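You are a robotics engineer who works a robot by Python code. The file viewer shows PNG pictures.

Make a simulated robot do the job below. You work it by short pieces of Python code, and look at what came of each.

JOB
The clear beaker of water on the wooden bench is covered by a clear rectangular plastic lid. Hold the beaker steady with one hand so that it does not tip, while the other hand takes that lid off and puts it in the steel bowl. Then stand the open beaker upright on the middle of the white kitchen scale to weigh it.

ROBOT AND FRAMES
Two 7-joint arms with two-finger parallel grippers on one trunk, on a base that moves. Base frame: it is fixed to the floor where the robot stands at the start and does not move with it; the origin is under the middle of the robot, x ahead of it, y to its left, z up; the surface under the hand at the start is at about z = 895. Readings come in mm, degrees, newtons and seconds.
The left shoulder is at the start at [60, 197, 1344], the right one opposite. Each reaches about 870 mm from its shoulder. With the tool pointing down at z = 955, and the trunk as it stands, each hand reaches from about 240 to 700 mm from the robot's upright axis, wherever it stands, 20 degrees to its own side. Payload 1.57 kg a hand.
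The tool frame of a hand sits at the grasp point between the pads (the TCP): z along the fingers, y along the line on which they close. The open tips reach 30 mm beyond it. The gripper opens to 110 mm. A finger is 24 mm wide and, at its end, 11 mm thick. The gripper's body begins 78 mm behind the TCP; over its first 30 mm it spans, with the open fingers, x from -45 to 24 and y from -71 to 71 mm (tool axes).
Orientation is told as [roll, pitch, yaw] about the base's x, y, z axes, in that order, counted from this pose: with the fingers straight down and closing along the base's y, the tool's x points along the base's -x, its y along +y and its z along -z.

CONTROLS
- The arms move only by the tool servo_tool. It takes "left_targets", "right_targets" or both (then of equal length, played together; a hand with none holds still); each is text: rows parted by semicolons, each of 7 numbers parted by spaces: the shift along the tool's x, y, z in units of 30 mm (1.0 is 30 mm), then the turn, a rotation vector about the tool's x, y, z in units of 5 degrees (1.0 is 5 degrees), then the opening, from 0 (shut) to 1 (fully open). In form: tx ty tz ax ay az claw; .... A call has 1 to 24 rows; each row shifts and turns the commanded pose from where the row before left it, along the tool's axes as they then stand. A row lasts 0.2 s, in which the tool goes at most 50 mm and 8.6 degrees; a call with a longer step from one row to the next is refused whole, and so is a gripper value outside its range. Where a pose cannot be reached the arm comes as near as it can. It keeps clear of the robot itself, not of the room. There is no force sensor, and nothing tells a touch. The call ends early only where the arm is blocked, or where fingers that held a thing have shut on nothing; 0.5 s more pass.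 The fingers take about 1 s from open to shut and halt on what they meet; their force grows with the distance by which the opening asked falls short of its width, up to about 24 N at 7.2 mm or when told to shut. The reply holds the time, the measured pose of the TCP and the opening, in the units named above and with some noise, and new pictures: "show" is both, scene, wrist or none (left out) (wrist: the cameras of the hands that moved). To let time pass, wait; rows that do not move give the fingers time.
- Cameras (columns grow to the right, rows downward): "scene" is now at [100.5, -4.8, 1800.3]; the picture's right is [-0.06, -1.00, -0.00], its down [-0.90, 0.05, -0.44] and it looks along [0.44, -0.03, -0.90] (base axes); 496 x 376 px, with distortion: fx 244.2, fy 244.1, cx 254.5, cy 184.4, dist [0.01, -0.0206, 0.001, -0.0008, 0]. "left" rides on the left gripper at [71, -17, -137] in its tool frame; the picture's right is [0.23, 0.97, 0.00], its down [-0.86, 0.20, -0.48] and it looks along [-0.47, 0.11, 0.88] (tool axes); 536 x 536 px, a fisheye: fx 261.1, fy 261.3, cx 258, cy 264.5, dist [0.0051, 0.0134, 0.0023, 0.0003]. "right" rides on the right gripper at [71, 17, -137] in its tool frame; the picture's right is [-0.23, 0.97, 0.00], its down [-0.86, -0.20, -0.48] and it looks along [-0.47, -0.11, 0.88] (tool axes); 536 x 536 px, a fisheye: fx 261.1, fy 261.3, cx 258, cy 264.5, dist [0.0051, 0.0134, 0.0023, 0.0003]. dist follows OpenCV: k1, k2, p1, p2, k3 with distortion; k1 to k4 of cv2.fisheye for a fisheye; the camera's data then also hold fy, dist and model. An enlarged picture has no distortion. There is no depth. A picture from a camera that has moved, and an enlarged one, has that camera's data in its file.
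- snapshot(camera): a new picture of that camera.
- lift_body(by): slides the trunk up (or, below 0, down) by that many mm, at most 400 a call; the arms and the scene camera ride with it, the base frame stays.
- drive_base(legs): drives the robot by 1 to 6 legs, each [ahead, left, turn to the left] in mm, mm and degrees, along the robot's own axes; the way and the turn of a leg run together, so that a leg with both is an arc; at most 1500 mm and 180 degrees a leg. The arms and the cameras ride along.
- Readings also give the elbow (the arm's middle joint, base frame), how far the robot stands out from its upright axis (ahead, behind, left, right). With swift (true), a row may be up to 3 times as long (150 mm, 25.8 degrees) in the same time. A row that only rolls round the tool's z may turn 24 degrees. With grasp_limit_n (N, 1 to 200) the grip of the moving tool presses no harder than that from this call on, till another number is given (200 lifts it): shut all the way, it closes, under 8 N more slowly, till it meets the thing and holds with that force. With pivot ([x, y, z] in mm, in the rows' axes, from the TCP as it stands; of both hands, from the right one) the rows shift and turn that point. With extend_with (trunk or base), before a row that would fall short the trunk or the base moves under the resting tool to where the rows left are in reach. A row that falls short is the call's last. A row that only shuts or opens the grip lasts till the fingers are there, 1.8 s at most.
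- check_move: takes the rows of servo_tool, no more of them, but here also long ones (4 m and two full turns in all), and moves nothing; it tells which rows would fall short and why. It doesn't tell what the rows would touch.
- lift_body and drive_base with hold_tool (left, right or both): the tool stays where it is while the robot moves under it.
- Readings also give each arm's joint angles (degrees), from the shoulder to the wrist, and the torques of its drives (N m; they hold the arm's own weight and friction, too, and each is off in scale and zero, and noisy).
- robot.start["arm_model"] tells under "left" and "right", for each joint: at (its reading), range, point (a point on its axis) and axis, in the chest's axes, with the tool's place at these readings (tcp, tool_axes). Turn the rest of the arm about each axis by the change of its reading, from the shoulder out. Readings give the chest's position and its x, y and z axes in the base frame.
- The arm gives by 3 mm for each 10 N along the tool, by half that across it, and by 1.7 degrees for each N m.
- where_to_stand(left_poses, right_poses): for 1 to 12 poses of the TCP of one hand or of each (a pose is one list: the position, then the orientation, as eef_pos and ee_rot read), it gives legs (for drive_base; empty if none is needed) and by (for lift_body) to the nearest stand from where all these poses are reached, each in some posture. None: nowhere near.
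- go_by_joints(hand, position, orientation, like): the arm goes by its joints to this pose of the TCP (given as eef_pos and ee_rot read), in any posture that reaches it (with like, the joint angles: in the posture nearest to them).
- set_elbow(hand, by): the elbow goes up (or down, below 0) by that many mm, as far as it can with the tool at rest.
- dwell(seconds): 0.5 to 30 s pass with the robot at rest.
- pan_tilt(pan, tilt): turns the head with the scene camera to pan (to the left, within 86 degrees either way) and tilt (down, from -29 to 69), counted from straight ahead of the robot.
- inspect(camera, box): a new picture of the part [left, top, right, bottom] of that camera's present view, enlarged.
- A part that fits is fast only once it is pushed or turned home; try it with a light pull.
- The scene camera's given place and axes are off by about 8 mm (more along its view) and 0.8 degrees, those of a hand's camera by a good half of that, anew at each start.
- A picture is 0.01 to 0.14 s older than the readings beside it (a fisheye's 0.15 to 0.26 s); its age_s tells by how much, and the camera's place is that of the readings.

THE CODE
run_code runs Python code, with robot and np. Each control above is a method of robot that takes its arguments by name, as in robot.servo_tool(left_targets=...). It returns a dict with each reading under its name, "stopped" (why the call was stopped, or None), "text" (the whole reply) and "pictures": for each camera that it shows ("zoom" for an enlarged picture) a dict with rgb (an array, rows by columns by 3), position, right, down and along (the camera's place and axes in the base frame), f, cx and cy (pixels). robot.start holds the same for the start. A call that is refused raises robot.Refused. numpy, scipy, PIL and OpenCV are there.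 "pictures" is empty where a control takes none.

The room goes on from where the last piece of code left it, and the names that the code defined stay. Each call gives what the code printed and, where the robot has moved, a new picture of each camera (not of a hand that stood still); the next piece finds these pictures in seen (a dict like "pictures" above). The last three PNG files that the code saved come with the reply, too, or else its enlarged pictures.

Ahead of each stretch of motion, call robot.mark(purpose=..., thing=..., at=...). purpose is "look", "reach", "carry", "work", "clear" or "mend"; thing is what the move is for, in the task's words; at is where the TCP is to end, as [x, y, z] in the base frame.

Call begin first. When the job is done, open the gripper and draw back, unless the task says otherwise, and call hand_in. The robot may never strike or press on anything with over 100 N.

Request:
begin()

```text
The code runs in /workdir/runs/start0.
clock: 0.0
left_eef_pos: [578.9, 129.3, 1200.0]
left_ee_rot: [0.0, 0.0, 0.0]
left_gripper_width: 109.7
left_joint angles: [-7.0, 40.6, 0.7, 76.8, -0.6, 62.6, 7.8]
left_joint torques: [0.1, -14.38, 0.13, -8.3, 0.13, 0.05, -0.08]
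left_elbow: [287.3, 169.6, 1556.5]
right_eef_pos: [365.0, -263.5, 1183.4]
right_ee_rot: [0.0, 0.0, 0.0]
right_gripper_width: 110.0
right_joint angles: [11.0, 9.3, -1.3, 131.2, 0.4, 39.5, -12.7]
right_joint torques: [-0.01, -8.92, -0.49, -5.44, 0.07, 0.09, -0.08]
right_elbow: [143.6, -214.6, 1642.2]
trunk travel left (down, up): [-839.0, 151.0]
robot x, y, heading: [0.3, -1.0, -0.2]
stands out: [624.0, 291.0, 271.0, 335.0]
chest position: [3.7, 0.2, 1343.1]
chest axes: [[1.0, 0.0, -0.0023], [0.0, 1.0, 0.0005], [0.0023, -0.0005, 1.0]]
head pan, tilt: [-3.4, 64.0]
at 0 s; pictures: scene, right, left
```

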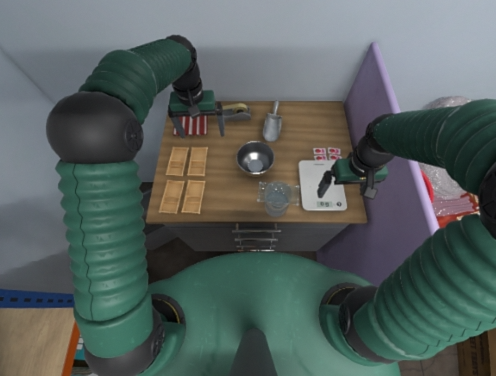

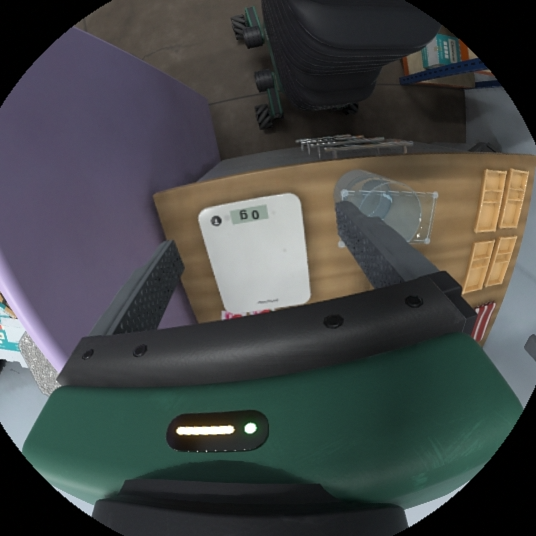

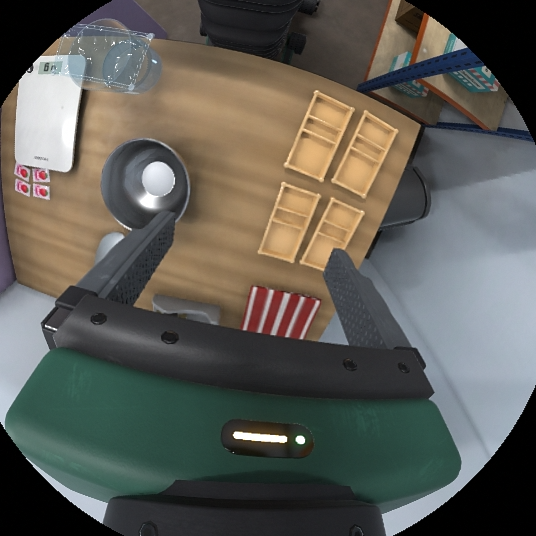

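```python
print(robot.start.keys())
print(robot.start['arm_model'])
for k,p in robot.start['pictures'].items():
    print(k,{a:b for a,b in p.items() if a!='rgb'})
Z={}
Z['s1']=robot.inspect(camera='scene',box=[230,135,355,230])['pictures']['zoom']
Z['r1']=robot.inspect(camera='right',box=[320,150,450,280])['pictures']['zoom']
Z['l1']=robot.inspect(camera='left',box=[40,0,180,140])['pictures']['zoom']
for k,p in Z.items():
    print(k,p['rgb'].shape,{a:b for a,b in p.items() if a!='rgb'})
```

```text
dict_keys(['stopped', 'text', 'clock', 'left_eef_pos', 'left_ee_rot', 'left_gripper_width', 'left_joint angles', 'left_joint torques', 'left_elbow', 'right_eef_pos', 'right_ee_rot', 'right_gripper_width', 'right_joint angles', 'right_joint torques', 'right_elbow', 'trunk travel left (down, up)', 'robot x, y, heading', 'stands out', 'chest position', 'chest axes', 'head pan, tilt', 'pictures', 'arm_model'])
{'left': {'at': [-6.97, 40.6, 0.75, 76.76, -0.56, 62.56, 7.8], 'range': [[-129.0, 129.0], [-18.0, 155.0], [-147.0, 147.0], [2.0, 147.0], [-164.0, 164.0], [-115.0, 115.0], [-172.0, 172.0]], 'point': [[57.2, 197.8, -99.0], [57.0, 197.8, 1.0], [117.0, 190.5, 71.9], [283.8, 169.7, 214.3], [387.2, 155.9, 200.5], [572.5, 130.5, 104.3], [572.8, 130.5, 34.3]], 'axis': [[-0.0023, 0.0005, 1.0], [0.1213, 0.9926, -0.0002], [-0.6443, 0.0786, -0.7608], [0.1311, 0.9913, -0.0086], [-0.881, 0.1205, 0.4575], [0.1355, 0.9908, 0.0], [-0.0037, 0.0005, 1.0]], 'slides': [False, False, False, False, False, False, False], 'tcp': [573.4, 130.4, -138.7], 'tool_axes': [[-1.0, -0.0001, -0.0037], [-0.0001, 1.0, -0.0005], [0.0037, -0.0005, -1.0]]}, 'right': {'at': [11.04, 9.26, -1.35, 131.2, 0.43, 39.47, -12.69], 'range': [[-129.0, 129.0], [-18.0, 155.0], [-147.0, 147.0], [2.0, 147.0], [-164.0, 164.0],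 [-115.0, 115.0], [-172.0, 172.0]], 'point': [[57.2, -196.6, -98.8], [57.0, -196.6, 1.2], [71.5, -199.4, 93.2], [139.5, -213.5, 302.2], [227.9, -233.1, 248.7], [359.0, -262.5, 86.8], [359.3, -262.4, 16.8]], 'axis': [[0.0023, -0.0005, -1.0], [0.1914, 0.9815, 0.0], [0.1556, -0.0303, 0.9873], [0.2141, 0.9768, -0.0037], [0.6231, -0.1395, -0.7696], [0.2197, 0.9756, 0.001], [0.0037, 0.0002, -1.0]], 'slides': [False, False, False, False, False, False, False], 'tcp': [359.9, -262.4, -156.2], 'tool_axes': [[-1.0, 0.0001, -0.0037], [0.0001, 1.0, 0.0002], [0.0037, 0.0002, -1.0]]}}
scene {'position': array([ 100.5,   -4.8, 1800.3]), 'right': array([-5.920e-02, -9.982e-01, -3.000e-04]), 'down': array([-0.8982,  0.0534, -0.4364]), 'along': array([ 0.4357, -0.0256, -0.8998]), 'f': 244.2, 'cx': 254.5, 'cy': 184.4, 'fy': 244.1, 'dist': array([ 0.01  , -0.0206,  0.001 , -0.0008,  0.    ]), 'model': 'radial', 'age_s': 0.033}
right {'position': array([ 295.1, -247. , 1320.4]), 'right': array([0.2266, 0.974 , 0.0019]), 'down': array([ 0.8554, -0.1999,  0.4778]), 'along': array([ 0.4658, -0.1067, -0.8785]), 'f': 261.1, 'cx': 258.0, 'cy': 264.5, 'fy': 261.3, 'dist': array([0.0051, 0.0134, 0.0023, 0.0003]), 'model': 'fisheye', 'age_s': 0.251}
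left {'position': array([ 507.5,  113. , 1337.1]), 'right': array([-0.228 ,  0.9736,  0.0011]), 'down': array([0.8559, 0.1998, 0.477 ]), 'along': array([ 0.4643,  0.1097, -0.8789]), 'f': 261.1, 'cx': 258.0, 'cy': 264.5, 'fy': 261.3, 'dist': array([0.0051, 0.0134, 0.0023, 0.0003]), 'model': 'fisheye', 'age_s': 0.161}
s1 (375, 496, 3) {'position': array([ 100.5,   -4.8, 1800.3]), 'right': array([-5.920e-02, -9.982e-01, -3.000e-04]), 'down': array([-0.8982,  0.0534, -0.4364]), 'along': array([ 0.4357, -0.0256, -0.8998]), 'f': 963.6, 'cx': 97.9, 'cy': 195.1, 'age_s': 0.033}
r1 (536, 536, 3) {'position': array([ 295.1, -247. , 1320.4]), 'right': array([0.2266, 0.974 , 0.0019]), 'down': array([ 0.8554, -0.1999,  0.4778]), 'along': array([ 0.4658, -0.1067, -0.8785]), 'f': 735.6, 'cx': -178.4, 'cy': 454.1, 'age_s': 0.251}
l1 (536, 536, 3) {'position': array([ 507.5,  113. , 1337.1]), 'right': array([-0.228 ,  0.9736,  0.0011]), 'down': array([0.8559, 0.1998, 0.477 ]), 'along': array([ 0.4643,  0.1097, -0.8789]), 'f': 296.0, 'cx': 634.5, 'cy': 634.5, 'age_s': 0.161}
at 0 s; pictures: 002_zoom.png, 003_zoom.png, 004_zoom.png
```

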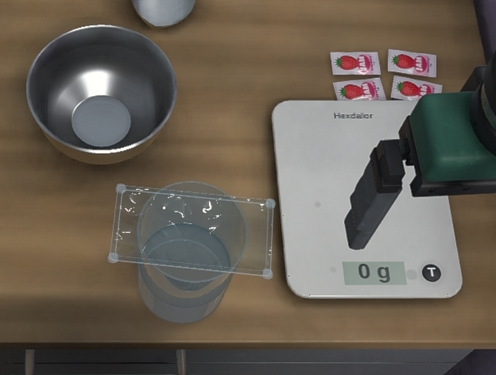

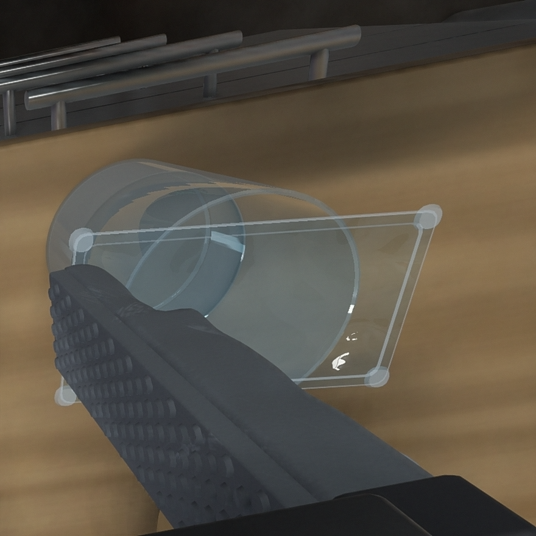

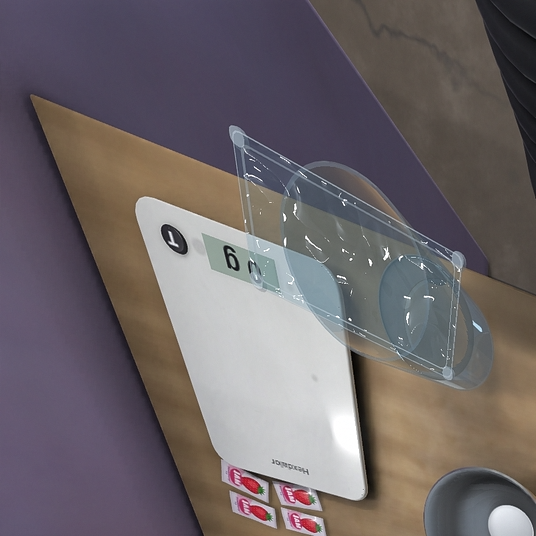

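```python
import cv2
from PIL import Image, ImageDraw
from scipy.spatial.transform import Rotation as Rot
from scipy.optimize import least_squares
np.set_printoptions(precision=2,suppress=True,linewidth=150)
def ray(p,uv):
    u,v=uv
    if 'dist' in p:
        K=np.array([[p['f'],0,p['cx']],[0,p['fy'],p['cy']],[0,0,1]])
        pt=np.array([[[u,v]]],float)
        if p['model']=='fisheye': x,y=cv2.fisheye.undistortPoints(pt,K,np.array(p['dist']))[0,0]
        else: x,y=cv2.undistortPoints(pt,K,np.array(p['dist']))[0,0]
    else: x,y=(u-p['cx'])/p['f'],(v-p['cy'])/p['f']
    d=x*np.array(p['right'])+y*np.array(p['down'])+np.array(p['along'])
    return np.array(p['position'],float),d/np.linalg.norm(d)
def proj(p,P):
    P=np.atleast_2d(P)-p['position']
    c=np.stack([P@p['right'],P@p['down'],P@p['along']],1)
    if 'dist' in p:
        K=np.array([[p['f'],0,p['cx']],[0,p['fy'],p['cy']],[0,0,1]])
        if p['model']=='fisheye':
            r=np.hypot(c[:,0],c[:,1]);th=np.arctan2(r,c[:,2]);k=p['dist']
            td=th*(1+k[0]*th**2+k[1]*th**4+k[2]*th**6+k[3]*th**8)
            return np.stack([p['cx']+p['f']*td*c[:,0]/r,p['cy']+p['fy']*td*c[:,1]/r],1)
        return cv2.projectPoints(c,np.zeros(3),np.zeros(3),K,np.array(p['dist']))[0][:,0]
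    return np.stack([p['cx']+p['f']*c[:,0]/c[:,2],p['cy']+p['f']*c[:,1]/c[:,2]],1)
def onz(p,uv,z):
    o,d=ray(p,uv);return o+d*(z-o[2])/d[2]
def tri(obs):
    A=np.zeros((3,3));b=np.zeros(3);rs=[ray(p,uv) for p,uv in obs]
    for o,d in rs:
        M=np.eye(3)-np.outer(d,d);A+=M;b+=M@o
    P=np.linalg.solve(A,b)
    return P,np.array([np.linalg.norm(np.cross(P-o,d)) for o,d in rs])
s,r,l=Z['s1'],Z['r1'],Z['l1']
print('FL',tri([(s,(121,188)),(r,(378,376)),(l,(448,373))]))
print('NL',tri([(s,(113,258)),(r,(429,216)),(l,(458,260))]))
print('NR',tri([(s,(268,274)),(r,(81,241)),(l,(237,136))]))
print('FR',tri([(s,(271,203)),(r,(66,396)),(l,(259,283))]))
print('T',tri([(s,(432,273)),(l,(174,239))]))
Z['s2']=robot.inspect(camera='scene',box=[250,172,306,222])['pictures']['zoom']
Z['l2']=robot.inspect(camera='left',box=[50,10,170,105])['pictures']['zoom']
Z['r2']=robot.inspect(camera='right',box=[180,180,330,330])['pictures']['zoom']
```

```text
FL (array([ 471.59,  -45.7 , 1033.46]), array([5.64, 6.79, 1.33]))
NL (array([ 406.46,  -35.08, 1033.15]), array([4.61, 6.44, 2.08]))
NR (array([ 384.67, -164.81, 1032.99]), array([4.3 , 5.33, 1.53]))
FR (array([ 450.76, -175.53, 1031.47]), array([5.48, 6.1 , 1.24]))
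T (array([ 420.17, -348.11,  921.16]), array([2.76, 2.76]))
at 0 s; pictures: 005_zoom.png, 006_zoom.png, 007_zoom.png
```

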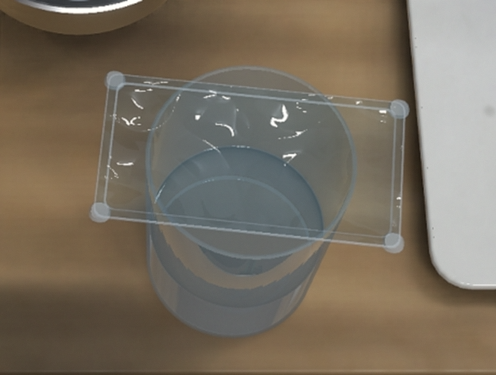

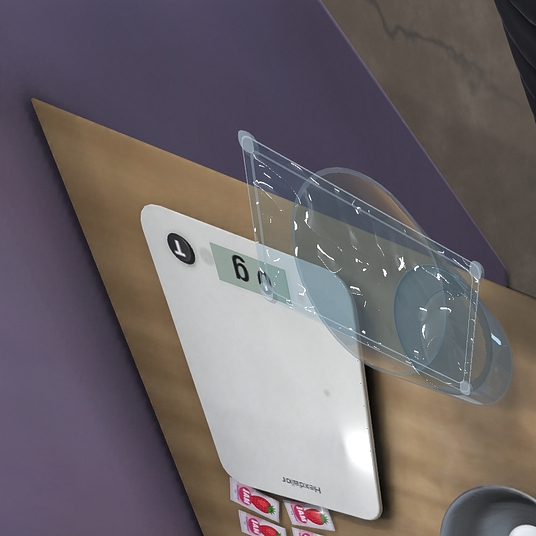

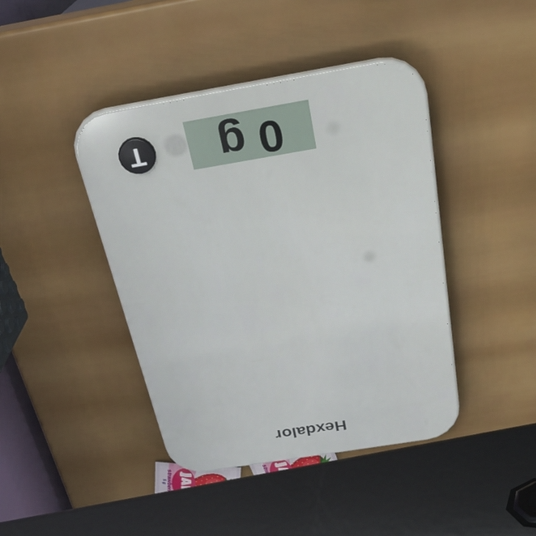

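```python
s2=Z['s2']
for uv in [(146,160),(355,170),(250,67),(255,259)]: print(onz(s2,uv,1030))
for uv in [(150,270),(320,270),(238,337),(238,177)]: print(onz(s2,uv,895))
print('T',tri([(s,(432,273)),(l,(174,239)),(Z['r2'],(137,155))]))
Z['r3']=robot.inspect(camera='right',box=[385,175,455,255])['pictures']['zoom']
Z['r4']=robot.inspect(camera='right',box=[325,160,405,230])['pictures']['zoom']
Z['l3']=robot.inspect(camera='left',box=[100,25,170,100])['pictures']['zoom']
```

```text
[ 437.39  -58.92 1030.  ]
[ 426.73 -154.04 1030.  ]
[ 482.13 -111.43 1030.  ]
[ 386.25 -103.88 1030.  ]
[433.48 -65.65 895.  ]
[ 428.19 -154.64  895.  ]
[ 394.21 -108.09  895.  ]
[ 483.56 -116.96  895.  ]
T (array([ 417.85, -346.01,  921.44]), array([5.39, 1.02, 5.34]))
at 0 s; pictures: 008_zoom.png, 009_zoom.png, 010_zoom.png
```

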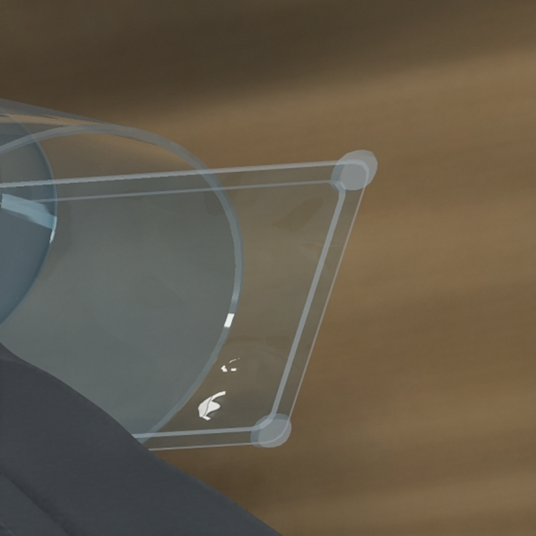

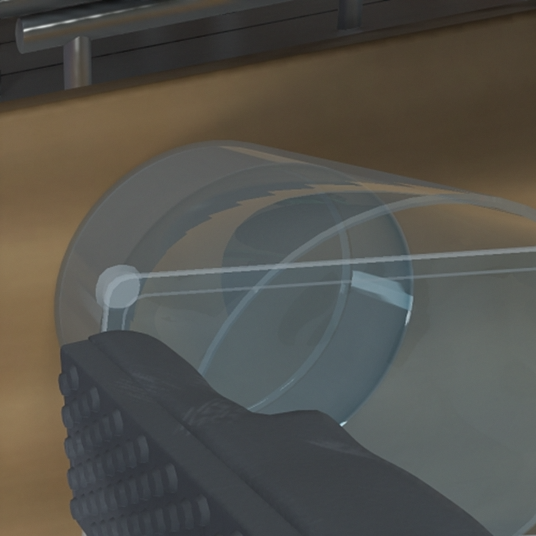

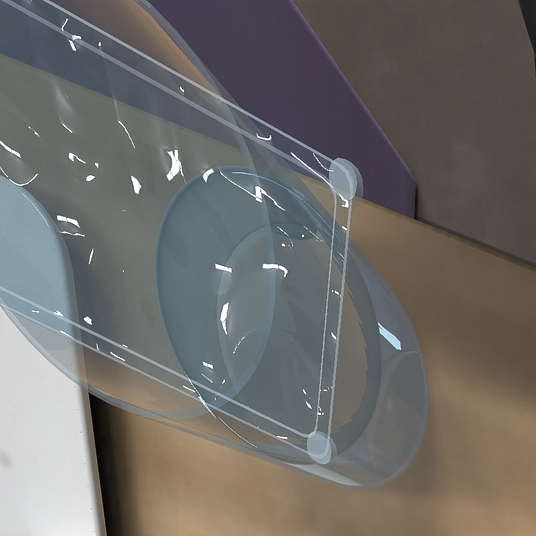

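```python
Z['sb']=robot.inspect(camera='scene',box=[225,135,287,182])['pictures']['zoom']
Z['lb']=robot.inspect(camera='left',box=[90,128,202,240])['pictures']['zoom']
Z['sa']=robot.inspect(camera='scene',box=[135,30,455,270])['pictures']['zoom']
```

```text
at 0 s; pictures: 011_zoom.png, 012_zoom.png, 013_zoom.png
```

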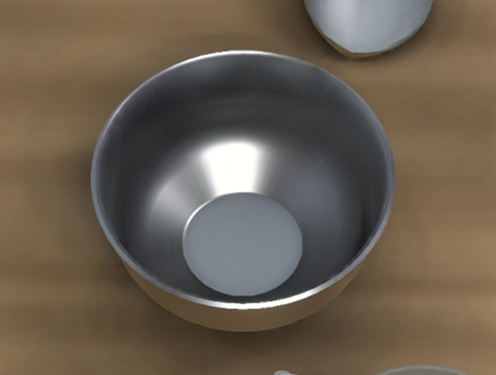

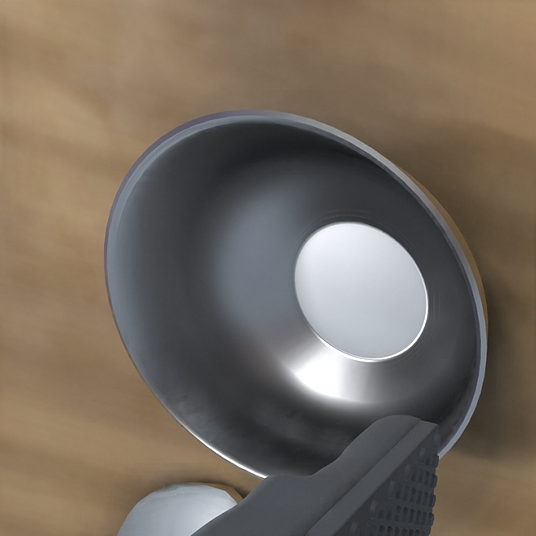

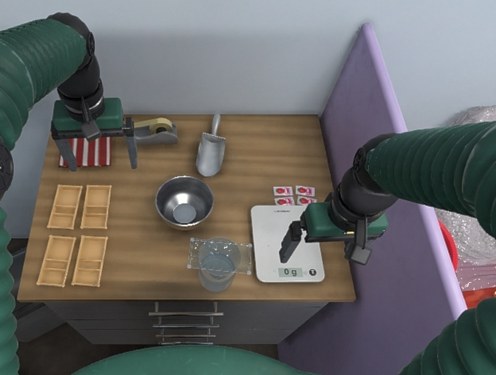

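```python
sb,lb,sa,l2,r2,r3,r4,l3=[Z[k] for k in ['sb','lb','sa','l2','r2','r3','r4','l3']]
def corr(p,c):
    q=dict(p);Rc=np.stack([p['right'],p['down'],p['along']],1)
    Rn=Rc@Rot.from_rotvec(np.radians(c[3:6])).as_matrix()
    q['position']=p['position']+Rc@c[:3];q['right'],q['down'],q['along']=Rn.T
    return q
PTS={
'FL':[('s2',(114.5,80)),('r3',(271,431)),('l3',(320,446))],
'NL':[('s2',(100,212)),('r3',(354,171)),('l3',(345,179))],
'NR':[('s2',(394,242)),('r4',(118,287)),('l2',(246,142))],
'FR':[('s2',(400,109)),('r1',(66,396)),('l2',(271,294))],
'T':[('s1',(432,273)),('l2',(181,249)),('r2',(137,155))],
'dNR':[('s1',(406,285)),('l2',(210,241)),('r2',(183,121))],
'dFR':[('s1',(404,261.5)),('l2',(219,280)),('r2',(193,169))],
'dNL':[('s1',(345,285)),('r2',(309,99))],
'dFL':[('s1',(343,261.5)),('r2',(316,148))],
'spot':[('s1',(318,204)),('l2',(326,393)),('r2',(369,257))],
'tabNR':[('sa',(356,301)),('l2',(32,98)),('r0',(153,194))],
}
Z['r0']=robot.start['pictures']['right'];Z['l0']=robot.start['pictures']['left'];Z['s0']=robot.start['pictures']['scene']
CIR={
'bowl':[('sb',[(91,178),(395,180),(243,50),(243,309),(130,92),(357,93)]),('lb',[(104,255),(255,110),(487,335),(150,145),(200,446),(440,457),(400,169)])],
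'bowlbot':[('sb',[(183,243),(303,243),(243,192),(243,296)]),('lb',[(295,278),(428,303),(347,222),(375,359)])],
'rim':[('s2',[(146,160),(356,168),(250,67),(255,260)]),('r3',[(243,262),(90,124),(200,164),(200,384)]),('r4',[(200,370),(290,252),(460,194)]),('l2',[(293,240),(338,167),(430,370)][:2])],
'base':[('s2',[(238,337),(190,324),(290,318)]),('r4',[(55,300),(90,212),(150,159)]),('l3',[(428,400),(400,472)])],
}
def solve(PTS,CIR,verbose=True):
    pn=list(PTS);cn=list(CIR)
    x0=[np.zeros(18)]+[tri([(Z[k],uv) for k,uv in PTS[n]])[0] for n in pn]
    ci={'bowl':[600,-40,980,73],'bowlbot':[600,-40,898,30],'rim':[430,-107,1030,47],'base':[430,-107,895,45]}
    x0=np.concatenate(x0+[np.array(ci[n],float) for n in cn])
    def res(x):
        C={'s':x[:6],'l':x[6:12],'r':x[12:18]};out=[]
        out+=list(x[:6]/np.array([4,4,7,.5,.5,.5]))+list(x[6:12]/np.array([2.5,2.5,3.5,.3,.3,.3]))+list(x[12:18]/np.array([2.5,2.5,3.5,.3,.3,.3]))
        cams={k:corr(Z[k],C[k[0]]) for k in Z}
        for i,n in enumerate(pn):
            P=x[18+3*i:21+3*i]
            for k,uv in PTS[n]:
                o,d=ray(cams[k],uv);out+=list(np.cross(P-o,d)/0.7)
        b=18+3*len(pn)
        for i,n in enumerate(cn):
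            c=x[b+4*i:b+4*i+4]
            for k,uvs in CIR[n]:
                for uv in uvs: out.append((np.linalg.norm(onz(cams[k],uv,c[2])[:2]-c[:2])-c[3])/0.8)
        ib=b+4*cn.index('base');ir=b+4*cn.index('rim')
        out+=list((x[ib:ib+2]-x[ir:ir+2])/0.3)+[(x[ib+2]-895)/3]
        zs=x[[20,23,26,29]];out+=list((zs-zs.mean())/0.3)
        return np.array(out)
    so=least_squares(res,x0,loss='soft_l1');x=so.x
    o={n:x[18+3*i:21+3*i] for i,n in enumerate(pn)};b=18+3*len(pn)
    o.update({n:x[b+4*i:b+4*i+4] for i,n in enumerate(cn)})
    C={'s':x[:6],'l':x[6:12],'r':x[12:18]}
    if verbose:
        print(so.cost,np.abs(so.fun).max(),C)
        for n in o: print(n,o[n])
    return o,C
M,C=solve(PTS,CIR)
cam=lambda k: corr(Z[k],C[k[0]])
zs=M['T'][2]
for uv in [(200,89),(330,66),(434,160),(454,360),(300,456),(400,442),(90,200),(150,410)]: print(uv,onz(cam('r2'),uv,zs))
```

```text
13.492051568317962 1.6814938946396703 {'s': array([ 0.91,  1.97,  1.89, -0.5 , -0.17, -0.21]), 'l': array([ 3.08, -0.23,  0.05, -0.15,  0.15,  0.15]), 'r': array([-1.41,  1.25,  2.58, -0.03, -0.35,  0.16])}
FL [ 471.24  -45.48 1024.55]
NL [ 405.4   -34.35 1024.54]
NR [ 383.41 -165.49 1024.6 ]
FR [ 449.43 -176.23 1024.44]
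T [ 416.8  -349.41  911.12]
dNR [ 405.7  -322.18  910.87]
dFR [ 430.42 -324.88  910.42]
dNL [ 408.88 -262.11  912.6 ]
dFL [ 432.78 -263.91  913.59]
spot [ 497.23 -249.75  910.62]
tabNR [ 345.11 -451.54  887.98]
bowl [613.41 -36.28 967.94  75.63]
bowlbot [613.41 -36.13 898.79  31.47]
rim [ 427.15 -105.2  1023.61   48.15]
base [ 427.12 -105.32  896.73   43.65]
(200, 89) [ 392.98 -310.74  911.12]
(330, 66) [ 396.6  -249.37  911.12]
(434, 160) [ 452.75 -209.42  911.12]
(454, 360) [ 569.28 -215.91  911.12]
(300, 456) [ 614.53 -312.9   911.12]
(400, 442) [ 617.92 -254.18  911.12]
(90, 200) [ 433.81 -379.34  911.12]
(150, 410) [ 562.82 -388.6   911.12]
at 0 s; pictures: none, as the robot has not moved
```

```python
from scipy.spatial.transform import Slerp
R0=np.diag([-1.,1,-1])
def Rm(rpy): return Rot.from_euler('xyz',rpy,degrees=True).as_matrix()@R0
def rpy(R): return Rot.from_matrix(R@R0).as_euler('xyz',degrees=True)
def torows(poses,grips):
    out=[]
    for (p0,Ra),(p1,Rb),g in zip(poses[:-1],poses[1:],grips):
        t=Ra.T@(p1-p0)/30;a=np.degrees(Rot.from_matrix(Ra.T@Rb).as_rotvec())/5
        out.append(' '.join('%.4f'%v for v in [*t,*a,g]))
    return '; '.join(out)
def bez(P,t):
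    P=[np.array(p,float) for p in P]
    while len(P)>1: P=[a*(1-t)+b*t for a,b in zip(P[:-1],P[1:])]
    return P[0]
def ease(t,a=0.25):
    t=np.clip(t,0,1);v=1/(1-a)
    return v*t*t/(2*a) if t<a else (1-v*(1-t)**2/(2*a) if t>1-a else v*(t-a/2))
def path(P,Ra,Rb,n,r0=0,r1=1):
    sl=Slerp([0,1],Rot.from_matrix([Ra,Rb]))
    ts=np.linspace(0,1,201);pts=np.array([bez(P,t) for t in ts]);L=np.r_[0,np.cumsum(np.linalg.norm(np.diff(pts,axis=0),axis=1))]+ts*1e-6
    return [(bez(P,np.interp(ease(i/n)*L[-1],L,ts)),sl(np.clip(ease((i/n-r0)/(r1-r0)),0,1)).as_matrix()) for i in range(n+1)]
def steps(ps): return max(np.linalg.norm(b[0]-a[0]) for a,b in zip(ps[:-1],ps[1:])),max(np.degrees(Rot.from_matrix(a[1].T@b[1]).magnitude()) for a,b in zip(ps[:-1],ps[1:]))
last=robot.start
def pose(h,r=None):
    r=r or last
    return np.array(r[h+'_eef_pos'],float),Rm(r[h+'_ee_rot'])
B=np.array([427.,-105.3,957])
pr,Rr=pose('right');pl,Rl=pose('left')
for pit,yaw in [(-70,0),(-70,10),(-65,10),(-70,20)]:
    Rg=Rm([0,pit,yaw]);g=B-8*Rg[:,2];pre=B-85*Rg[:,2]
    sc=g+np.array([78,-193,22])
    print(pit,yaw,pre,g)
    print(robot.check_move(right_targets=torows([(pr,Rr),(pre,Rg),(g,Rg),(sc+[0,0,30],Rg),(sc,Rg),(sc-90*Rg[:,2],Rg)],[1]*5))['text'])
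    print(robot.where_to_stand(right_poses=[[*pre,0,pit,yaw],[*g,0,pit,yaw],[*sc,0,pit,yaw]],left_poses=[[436,-45,1040,0,-35,-99.5],[620,25,1000,0,0,-99.5]])['text'])
```

```text
-70 0 [ 347.13 -105.3   986.07] [ 419.48 -105.3   959.74]
right hand would fall short: row 1, 2, 3, 4, 5 (row 1: joint 4 at its end (1 is at the shoulder); short by 201.0 mm and 55.0 degrees; another posture of the arm reaches the last pose; with extend_with the robot looks for a place from which the rows are in reach)
legs: [[75.0, 75.0, 0.0], [0.0, 0.0, -15.0]]
by: 0.0
-70 10 [ 348.34 -119.17  986.07] [ 419.6  -106.61  959.74]
right hand would fall short: row 1, 2, 3, 4, 5 (row 1: joint 4 at its end (1 is at the shoulder); short by 192.0 mm and 55.0 degrees; another posture of the arm reaches the last pose; with extend_with the robot looks for a place from which the rows are in reach)
legs: [[0.0, 0.0, -30.0]]
by: 0.0
-65 10 [ 351.13 -118.68  992.92] [ 419.86 -106.56  960.38]
right hand would fall short: row 1, 2, 3 (row 1: joint 4 at its end (1 is at the shoulder); short by 185.0 mm and 51.0 degrees; another posture of the arm reaches the last pose; with extend_with the robot looks for a place from which the rows are in reach)
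legs: [[0.0, 0.0, -30.0]]
by: 0.0
-70 20 [ 351.94 -132.62  986.07] [ 419.94 -107.87  959.74]
right hand would fall short: row 1, 2, 3 (row 1: joint 4 at its end (1 is at the shoulder); short by 185.0 mm and 56.0 degrees; another posture of the arm reaches the last pose; with extend_with the robot looks for a place from which the rows are in reach)
legs: [[75.0, 0.0, 0.0], [0.0, 0.0, -15.0]]
by: 0.0
at 0 s; pictures: scene
```

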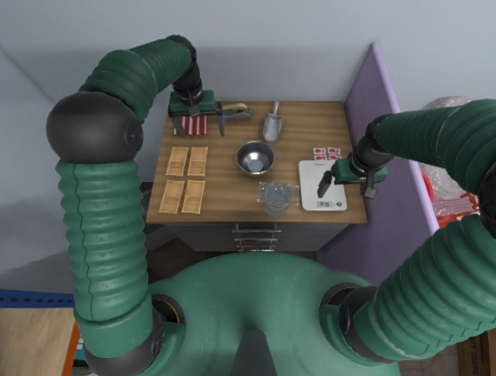

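```python
AM=robot.start['arm_model']
def fk(h,q):
    m=AM[h];R=np.eye(3);t=np.zeros(3);J=[]
    for i in range(7):
        p=np.array(m['point'][i]);a=np.array(m['axis'][i]);a=a/np.linalg.norm(a)
        J.append(R@p+t)
        Ri=Rot.from_rotvec(a*np.radians(q[i]-m['at'][i])).as_matrix()
        t=t+R@(p-Ri@p);R=R@Ri
    return R@np.array(m['tcp'])+t,R@np.array(m['tool_axes']).T,np.array(J)
Rlg=Rm([0,-35,-99.5]);print(Rlg)
for back in [0,60,100,140,180]:
  for pit,yaw in [(-68,5),(-68,15)]:
    o=np.array([back,0,0])
    Rg=Rm([0,pit,yaw]);g=B+o-8*Rg[:,2];pre=B+o-85*Rg[:,2]
    sc=g+np.array([78,-193,22])
    ps=path([pr,pre+[-10,-10,90],pre],Rr,Rg,12,0.1,1)
    print(back,pit,yaw,robot.check_move(right_targets=torows(ps+[(g,Rg),(sc+[0,0,30],Rg),(sc,Rg),(sc-90*Rg[:,2],Rg)],[1]*20))['text'])
  lg=np.array([436,-40,1046.])+o
  print('  L',robot.check_move(left_targets=torows([(pl,Rl),(lg-70*Rlg[:,2],Rlg),(lg,Rlg),(lg+[0,0,40],Rlg),(np.array([620,10,1080.])+o,Rm([0,0,-99.5])),(np.array([620,10,1000.])+o,Rm([0,0,-99.5]))],[1]*20))['text'])
```

```text
[[ 0.14  0.99 -0.09]
 [ 0.81 -0.17 -0.57]
 [-0.57  0.   -0.82]]
0 -68 5 right hand would fall short: row 5, 6, 7, 8, 9, 10, 11, 12, 13, 14, 15, 16 (row 5: joint 4 at its end (1 is at the shoulder); short by 29.0 mm and 8.0 degrees; another posture of the arm reaches the last pose; with extend_with the robot looks for a place from which the rows are in reach)
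0 -68 15 right hand would fall short: row 5, 6, 7, 8, 9, 10, 11, 12, 13, 14, 15, 16 (row 5: joint 4 at its end (1 is at the shoulder); short by 27.0 mm and 8.0 degrees; another posture of the arm reaches the last pose; with extend_with the robot looks for a place from which the rows are in reach)
  L every row is in reach
60 -68 5 right hand would fall short: row 5, 6, 7, 8, 9, 10, 11, 12, 13, 14 (row 5: joint 4 at its end (1 is at the shoulder); short by 8.0 mm and 2.0 degrees; another posture of the arm reaches the last pose; with extend_with the robot looks for a place from which the rows are in reach)
60 -68 15 right hand would fall short: row 5, 6, 7, 8, 9, 10, 11, 12, 13, 14 (row 5: joint 4 at its end (1 is at the shoulder); short by 5.0 mm and 2.0 degrees; another posture of the arm reaches the last pose; with extend_with the robot looks for a place from which the rows are in reach)
  L left hand would fall short: row 4, 5 (row 4: the arm is stretched; short by 22.0 mm and 4.0 degrees; no clear posture reaches the last pose from here; it does with the base 100.0 mm ahead and 0.0 to the left; it does with the tool turned by [-5.0, -30.0, 0.0] degrees about the base axes; with extend_with the robot looks for a place from which the rows are in reach)
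100 -68 5 right hand would fall short: row 6, 7, 8, 9, 10, 11, 12 (row 6: joint 4 at its end (1 is at the shoulder); short by 9.0 mm and 3.0 degrees; another posture of the arm reaches the last pose; with extend_with the robot looks for a place from which the rows are in reach)
100 -68 15 right hand would fall short: row 6, 7, 8, 9, 10, 11, 12 (row 6: joint 4 at its end (1 is at the shoulder); short by 6.0 mm and 2.0 degrees; another posture of the arm reaches the last pose; with extend_with the robot looks for a place from which the rows are in reach)
  L left hand would fall short: row 4, 5 (row 4: the arm is stretched; short by 64.0 mm and 12.0 degrees; no clear posture reaches the last pose from here; it does with the base 200.0 mm ahead and 0.0 to the left; it does with the tool turned by [-5.0, -30.0, 0.0] degrees about the base axes; with extend_with the robot looks for a place from which the rows are in reach)
140 -68 5 every row is in reach
140 -68 15 every row is in reach
  L left hand would fall short: row 4, 5 (row 4: the arm is stretched; short by 109.0 mm and 20.0 degrees; no clear posture reaches the last pose from here; it does with the base 200.0 mm ahead and 0.0 to the left; with extend_with the robot looks for a place from which the rows are in reach)
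180 -68 5 every row is in reach
180 -68 15 every row is in reach
  L left hand would fall short: row 4, 5 (row 4: the arm is stretched; short by 153.0 mm and 28.0 degrees; no clear posture reaches the last pose from here; it does with the base 200.0 mm ahead and 0.0 to the left; with extend_with the robot looks for a place from which the rows are in reach)
at 0 s; pictures: scene
```

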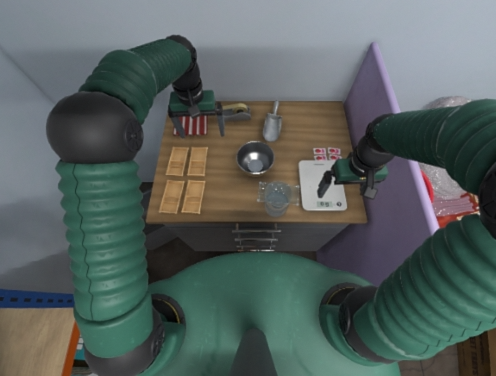

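```python
def short(t): return t[:170].replace('hand would fall short','').replace('(1 is at the shoulder)','')
for back,up in [(0,0),(0,60),(0,100),(50,0),(80,0),(100,0),(120,0)]:
  for pit,yaw in [(-66,5),(-66,15)]:
    o=np.array([back,0,-up])
    Rg=Rm([0,pit,yaw]);g=B+o-8*Rg[:,2];pre=B+o-75*Rg[:,2]
    sc=g+np.array([78,-193,22])
    ps=path([pr,pr+[back*0.5,0,-130-up],pre+[-15,-60,5],pre],Rr,Rg,16,0.25,1)
    print(back,up,pit,yaw,short(robot.check_move(right_targets=torows(ps+[(g,Rg),(sc+[0,0,30],Rg),(sc,Rg),(sc-90*Rg[:,2],Rg)],[1]*24))['text']))
```

```text
0 0 -66 5 right : row 8, 9, 10, 11, 12, 13, 14, 15, 16, 17, 18 (row 8: joint 4 at its end ; short by 11.0 mm and 4.0 degrees; another pos
0 0 -66 15 right : row 8, 9, 10, 11, 12, 13, 14, 15, 16, 17, 18 (row 8: joint 4 at its end ; short by 9.0 mm and 3.0 degrees; another post
0 60 -66 5 right : row 8, 9, 10, 11, 12, 13, 14, 15, 16, 17 (row 8: joint 4 at its end ; short by 3.0 mm and 1.0 degrees; another posture 
0 60 -66 15 right : row 9, 10, 11, 12, 13, 14, 15, 16, 17 (row 9: joint 4 at its end ; short by 26.0 mm and 7.0 degrees; another posture of
0 100 -66 5 right : row 15, 16, 17 (row 15: the arm would meet the robot's body; short by 11.0 mm and 4.0 degrees; another posture of the arm reaches the last po
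0 100 -66 15 every row is in reach
50 0 -66 5 right : row 9, 10, 11, 12, 13, 14, 15, 16, 17 (row 9: joint 4 at its end ; short by 5.0 mm and 2.0 degrees; another posture of 
50 0 -66 15 right : row 10, 11, 12, 13, 14, 15, 16 (row 10: joint 4 at its end ; short by 23.0 mm and 8.0 degrees; another posture of the a
80 0 -66 5 every row is in reach
80 0 -66 15 every row is in reach
100 0 -66 5 every row is in reach
100 0 -66 15 every row is in reach
120 0 -66 5 every row is in reach
120 0 -66 15 every row is in reach
at 0 s; pictures: scene
```

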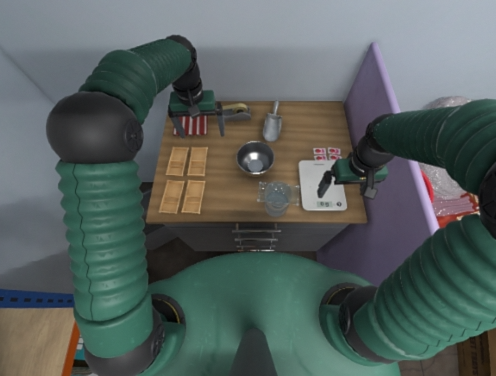

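```python
s0=cam('s0');r0=cam('r0')
print('wall foot',onz(r0,(210,105),0),onz(r0,(219,158),0),onz(s0,(318,252),0))
def ony(p,uv,y):
    o,d=ray(p,uv);return o+d*(y-o[1])/d[1]
print('wall top',ony(s0,(373,45),-470),ony(s0,(428,225),-470),ony(r0,(72,28),-470),ony(r0,(20,290),-470))
print('wheels',onz(r0,(266,126),50),onz(r0,(238,20),50))
for leg in [(-60,0,-12),(-70,0,-15),(-50,0,-15)]:
    Rz=Rot.from_euler('z',leg[2],degrees=True).as_matrix();t=Rot.from_euler('z',leg[2]/2,degrees=True).apply([leg[0],leg[1],0])
    W=lambda p,R:(Rz.T@(p-t),Rz.T@R)
    pr1,Rr1=Rz@pr+t,Rz@Rr;pl1,Rl1=Rz@pl+t,Rz@Rl
    print(leg,pr1,pl1)
    for pit,yaw in [(-68,0),(-68,8)]:
        Rg=Rm([0,pit,yaw]);g=B-8*Rg[:,2];pre=B-85*Rg[:,2];sc=g+np.array([78,-193,22])
        ps=path([pr1,pr1+[25,20,-130],pre-40*Rg[:,2],pre],Rr1,Rg,14,0.1,1)
        print(pit,yaw,steps(ps),short(robot.check_move(right_targets=torows([W(*p) for p in ps+[(g,Rg),(g+[0,0,45],Rg),(sc+[0,0,30],Rg),(sc,Rg),(sc-90*Rg[:,2],Rg)]],[1]*24))['text']))
    lg=np.array([436,-40,1046.])
    print('  L',short(robot.check_move(left_targets=torows([W(*p) for p in [(pl1,Rl1),(lg-70*Rlg[:,2],Rlg),(lg,Rlg),(lg+[0,0,40],Rlg),(np.array([610,40,1060.]),Rm([0,-10,-90])),(np.array([613,34,1000.]),Rm([0,0,-90])),(np.array([600,50,1080.]),Rm([0,0,-90]))]],[1]*20))['text']))
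```

```text
wall foot [  94.18 -440.44    0.  ] [ 365.74 -467.09    0.  ] [ 388.49 -476.51    0.  ]
wall top [ 893.69 -470.   1228.31] [ 252.89 -470.   1172.48] [  36.  -470.   961.4] [ 343.52 -470.   1187.68]
wheels [ 267.78 -206.72   50.  ] [-281.79 -207.18   50.  ]
(-60, 0, -12) [ 242.57 -327.36 1183.4 ] [ 533.46   12.39 1200.  ]
-68 0 (np.float64(31.383761717962308), np.float64(7.293665924970528)) right : row 6, 7, 8, 9, 10, 11, 12, 13, 14, 15 (row 6: joint 4 at its end ; short by 16.0 mm and 4.0 degrees; another posture o
-68 8 (np.float64(30.601216560689068), np.float64(7.464495973790707)) right : row 6, 7, 8, 9, 10, 11, 12, 13, 14, 15 (row 6: joint 4 at its end ; short by 10.0 mm and 3.0 degrees; another posture o
  L every row is in reach
(-70, 0, -15) [ 214.96 -339.85 1183.4 ] [ 523.24  -15.8  1200.  ]
-68 0 (np.float64(33.2284014919954), np.float64(7.348153123850036)) right : row 6, 7, 8, 9, 10, 11, 12, 13, 14, 15 (row 6: joint 4 at its end ; short by 11.0 mm and 3.0 degrees; another posture o
-68 8 (np.float64(32.45955785191242), np.float64(7.549093193097842)) right : row 6, 7, 8, 9, 10, 11, 12, 13, 14 (row 6: joint 4 at its end ; short by 7.0 mm and 2.0 degrees; another posture of the
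  L every row is in reach
(-50, 0, -15) [ 234.79 -342.46 1183.4 ] [ 543.07  -18.41 1200.  ]
-68 0 (np.float64(32.717627235226246), np.float64(7.348153123850036)) right : row 6, 7, 8, 9, 10, 11, 12, 13, 14, 15 (row 6: joint 4 at its end ; short by 19.0 mm and 4.0 degrees; another posture o
-68 8 (np.float64(31.921052735617458), np.float64(7.549093193097842)) right : row 6, 7, 8, 9, 10, 11, 12, 13, 14, 15 (row 6: joint 4 at its end ; short by 15.0 mm and 4.0 degrees; another posture o
  L every row is in reach
at 0 s; pictures: scene
```

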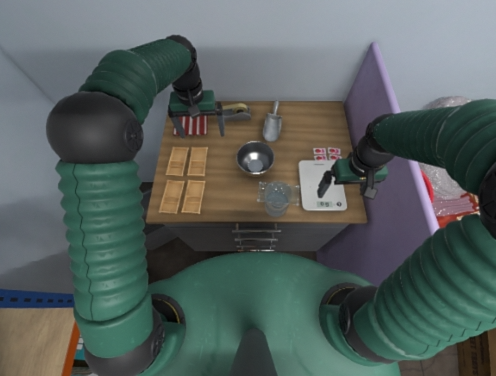

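```python
def hand_pts(w=110):
    P=[]
    for sgn in (-1,1):
        for z in np.linspace(-78,30,19):
            for x in (-12,0,12):
                for y in (w/2,w/2+11+(30-z)*0.06): P.append([x,sgn*y,z])
    for x in np.linspace(-45,24,8):
        for y in np.linspace(-71,71,15):
            for z in (-78,-93,-108): P.append([x,y,z])
    return np.array(P)
LC=np.mean([M[k] for k in ['FL','NL','NR','FR']],0);eu=(M['FL']+M['NL']-M['NR']-M['FR']);eu[2]=0;eu/=np.linalg.norm(eu);ev=np.array([eu[1],-eu[0],0])
def dbox(P,c,ax,h):
    q=np.abs((P-c)@ax)-h;return (np.linalg.norm(np.maximum(q,0),axis=1)+np.minimum(q.max(1),0)).min()
def dbeak(P):
    q=np.stack([np.linalg.norm(P[:,:2]-B[:2],axis=1)-np.interp(P[:,2],[895,1026],[44,48.3]),P[:,2]-1026],1)
    return (np.linalg.norm(np.maximum(q,0),axis=1)+np.minimum(q.max(1),0)).min()
leg=(-70,0,-15)
Rz=Rot.from_euler('z',leg[2],degrees=True).as_matrix();t=Rot.from_euler('z',leg[2]/2,degrees=True).apply([leg[0],leg[1],0])
sh=Rz@np.array([60,-197,1344])+t
Rg=Rm([0,-68,4]);g=B-8*Rg[:,2];pre=B-90*Rg[:,2];sc=g+np.array([78,-193,22])
ps=path([pr,pr+[-25,70,-90],pre+[-25,-5,45],pre],Rr,Rg,13,0.1,1)
for p,R in ps+[(g,Rg)]:
    H=hand_pts()@R.T+p
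    print(p,rpy(R),'wrist',round(np.linalg.norm(p-243*R[:,2]-sh)),'lid',round(dbox(H,LC+[0,0,3],np.stack([eu,ev,[0,0,1]],1),np.array([71,38,8]))),'beaker',round(dbeak(H)))
print(steps(ps),short(robot.check_move(right_targets=torows([W(*p) for p in ps+[(g,Rg),(g+[0,0,45],Rg),(sc+[0,0,30],Rg),(sc,Rg),(sc-90*Rg[:,2],Rg)]],[1]*24))['text']))
```

```text
[ 365.  -263.5 1183.4] [0. 0. 0.] wrist 440 lid 121 beaker 139
[ 364.15 -261.1  1180.33] [0. 0. 0.] wrist 439 lid 118 beaker 136
[ 361.59 -253.82 1171.21] [ 0.02 -0.65  0.03] wrist 431 lid 108 beaker 126
[ 357.34 -241.41 1156.23] [ 0.13 -3.83  0.19] wrist 410 lid 92 beaker 109
[ 351.96 -224.97 1137.29] [ 0.3  -9.65  0.48] wrist 376 lid 75 beaker 90
[ 346.76 -207.95 1118.48] [  0.48 -17.34   0.83] wrist 337 lid 60 beaker 72
[ 341.93 -190.63 1099.85] [  0.63 -25.09   1.18] wrist 302 lid 47 beaker 55
[ 337.7  -173.16 1081.22] [  0.73 -32.84   1.53] wrist 275 lid 37 beaker 41
[ 334.41 -155.78 1062.31] [  0.77 -40.59   1.91] wrist 260 lid 31 beaker 29
[ 332.65 -138.95 1042.73] [  0.75 -48.34   2.32] wrist 260 lid 26 beaker 23
[ 333.57 -123.83 1022.07] [  0.63 -56.09   2.83] wrist 276 lid 13 beaker 28
[ 337.53 -114.8  1004.84] [  0.38 -62.7    3.38] wrist 301 lid 18 beaker 30
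[ 341.92 -111.65  994.21] [  0.11 -66.68   3.83] wrist 320 lid 24 beaker 29
[ 343.76 -111.12  990.71] [  0. -68.   4.] wrist 326 lid 26 beaker 28
[ 419.6  -105.82  960.  ] [  0. -68.   4.] wrist 397 lid 10 beaker 9
(np.float64(25.892710799024336), np.float64(7.7610737997957155)) right : row 5, 6, 7, 8, 9, 10, 11, 12, 13, 14, 15, 16, 17, 18 (row 5: joint 4 at its end ; short by 21.0 mm and 6.0 degrees; an
at 0 s; pictures: scene
```

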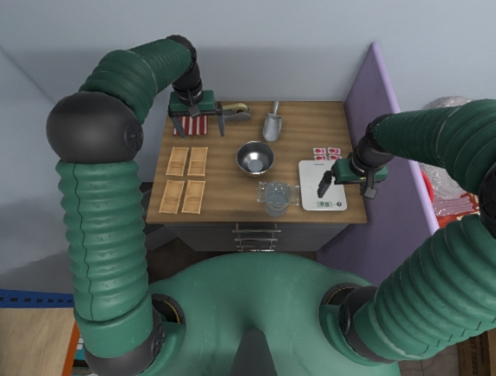

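```python
leg=(-85,0,-15)
Rz=Rot.from_euler('z',leg[2],degrees=True).as_matrix();t=Rot.from_euler('z',leg[2]/2,degrees=True).apply([leg[0],leg[1],0])
sh=Rz@np.array([60,-197,1344])+t
pre=B-95*Rg[:,2]
ps=path([pr,pr+[-40,60,-120],pre+[-40,-5,25],pre],Rr,Rg,13,0.1,1)
for p,R in ps+[(g,Rg)]:
    H=hand_pts()@R.T+p
    print(p,rpy(R),'wrist',round(np.linalg.norm(p-243*R[:,2]-sh)),'lid',round(dbox(H,LC+[0,0,3],np.stack([eu,ev,[0,0,1]],1),np.array([71,38,8]))),'beaker',round(dbeak(H)))
print(steps(ps),short(robot.check_move(right_targets=torows([(pr,Rr)]+[W(*p) for p in ps+[(g,Rg),(g+[0,0,45],Rg),(sc+[0,0,30],Rg),(sc,Rg),(sc-110*Rg[:,2],Rg)]],[1]*24))['text']))
pl1,Rl1=Rz@pl+t,Rz@Rl
print('  L',short(robot.check_move(left_targets=torows([W(*p) for p in [(pl1,Rl1),(lg-70*Rlg[:,2],Rlg),(lg,Rlg),(lg+[0,0,40],Rlg),(np.array([610,40,1060.]),Rm([0,-10,-90])),(np.array([613,34,1000.]),Rm([0,0,-90])),(np.array([600,50,1080.]),Rm([0,0,-90]))]],[1]*20))['text']))
```

```text
[ 365.  -263.5 1183.4] [0. 0. 0.] wrist 455 lid 121 beaker 139
[ 363.84 -261.74 1179.92] [0. 0. 0.] wrist 453 lid 117 beaker 136
[ 360.34 -256.29 1169.56] [ 0.02 -0.65  0.03] wrist 445 lid 106 beaker 125
[ 354.53 -246.63 1152.61] [ 0.13 -3.83  0.19] wrist 422 lid 89 beaker 108
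[ 347.14 -233.15 1131.39] [ 0.3  -9.65  0.48] wrist 387 lid 70 beaker 88
[ 339.91 -218.35 1110.68] [  0.48 -17.34   0.83] wrist 346 lid 54 beaker 69
[ 333.12 -202.39 1090.7 ] [  0.63 -25.09   1.18] wrist 310 lid 43 beaker 53
[ 327.04 -185.33 1071.41] [  0.73 -32.84   1.53] wrist 281 lid 37 beaker 40
[ 322.15 -167.23 1052.74] [  0.77 -40.59   1.91] wrist 265 lid 39 beaker 33
[ 319.32 -148.28 1034.51] [  0.75 -48.34   2.32] wrist 264 lid 41 beaker 33
[ 320.56 -129.33 1016.52] [  0.63 -56.09   2.83] wrist 280 lid 28 beaker 37
[ 327.54 -116.55 1002.52] [  0.38 -62.7    3.38] wrist 305 lid 25 beaker 37
[ 335.8  -112.09  994.83] [  0.11 -66.68   3.83] wrist 324 lid 26 beaker 33
[ 339.13 -111.44  992.59] [  0. -68.   4.] wrist 330 lid 26 beaker 31
[ 419.6  -105.82  960.  ] [  0. -68.   4.] wrist 407 lid 10 beaker 9
(np.float64(26.460514029229003), np.float64(7.7610737997957155)) every row is in reach
  L every row is in reach
at 0 s; pictures: scene
```

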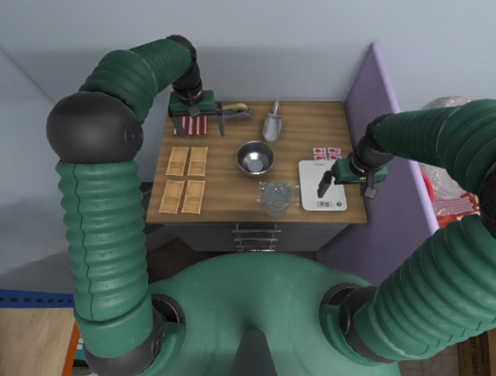

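```python
robot.mark(purpose='reach',thing='clear beaker of water',at=[420,-106,960])
last=robot.drive_base(legs=[[-85,0,-15]],hold_tool='right')
print(last['text'])
```

```text
clock: 3.0
left_eef_pos: [508.3, -10.7, 1201.1]
left_ee_rot: [-0.1, 0.1, -14.6]
left_gripper_width: 109.7
left_joint angles: [-7.0, 40.5, 0.7, 76.9, -0.6, 62.5, 7.8]
left_joint torques: [0.09, -14.76, 0.27, -8.07, 0.14, 0.03, -0.07]
left_elbow: [233.0, 99.8, 1555.5]
right_eef_pos: [366.9, -260.5, 1184.1]
right_ee_rot: [0.0, 0.2, 0.3]
right_gripper_width: 110.0
right_joint angles: [-2.2, 29.3, 5.3, 100.0, -3.4, 50.8, -5.9]
right_joint torques: [-0.01, -15.06, 0.19, -5.93, 0.12, 0.05, -0.07]
right_elbow: [105.1, -232.3, 1594.7]
trunk travel left (down, up): [-839.0, 151.0]
robot x, y, heading: [-82.1, 10.7, -14.7]
stands out: [624.0, 332.0, 306.0, 306.0]
chest position: [-80.2, 9.2, 1342.8]
chest axes: [[0.9679, -0.2514, -0.0026], [0.2514, 0.9679, 0.0001], [0.0025, -0.0008, 1.0]]
head pan, tilt: [-3.4, 64.0]
at 3 s; pictures: scene, left
```

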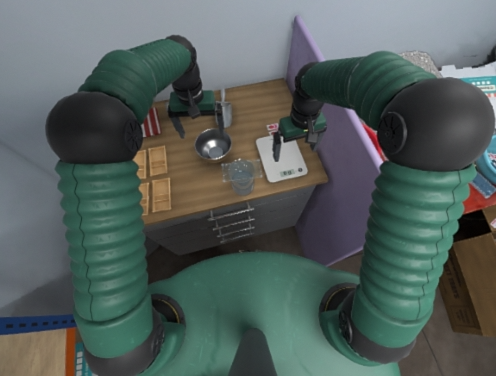

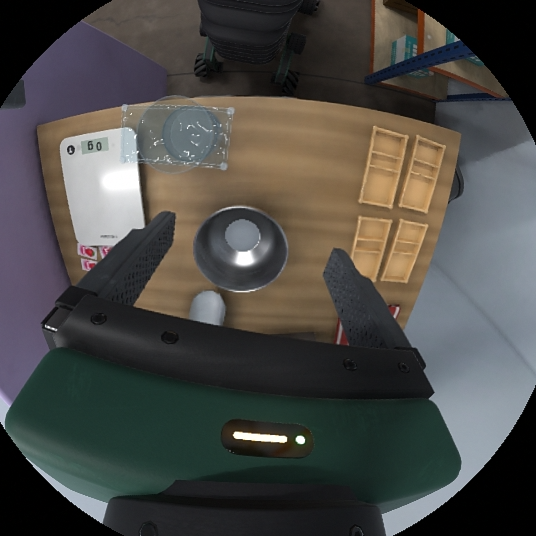

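```python
def circ(c,n=72):
    a=np.linspace(0,2*np.pi,n);return np.stack([c[0]+c[3]*np.cos(a),c[1]+c[3]*np.sin(a),np.full(n,c[2])],1)
def overlay(k,name,extra=None,sc_=1):
    p=cam(k);im=Image.fromarray(Z[k]['rgb']);im=im.resize((im.width*sc_,im.height*sc_),Image.BICUBIC);d=ImageDraw.Draw(im)
    P=[circ(v,25) if len(v)==4 else v[None] for v in M.values()]+([extra] if extra is not None else [])
    for u,v in proj(p,np.concatenate(P)):
        u=(u+.5)*sc_-.5;v=(v+.5)*sc_-.5
        if abs(u)<5000 and abs(v)<5000: d.ellipse([u-1,v-1,u+1,v+1],fill='red')
    im.save(name)
Z['l4']=robot.inspect(camera='left',box=[110,75,245,195])['pictures']['zoom']
Z['l5']=robot.inspect(camera='left',box=[185,193,297,305])['pictures']['zoom']
Z['s3']=robot.inspect(camera='scene',box=[180,122,280,198])['pictures']['zoom']
overlay('l4','a.png');overlay('l5','b.png');overlay('s3','c.png',sc_=2)
```

```text
at 3 s; pictures: a.png, b.png, c.png
```

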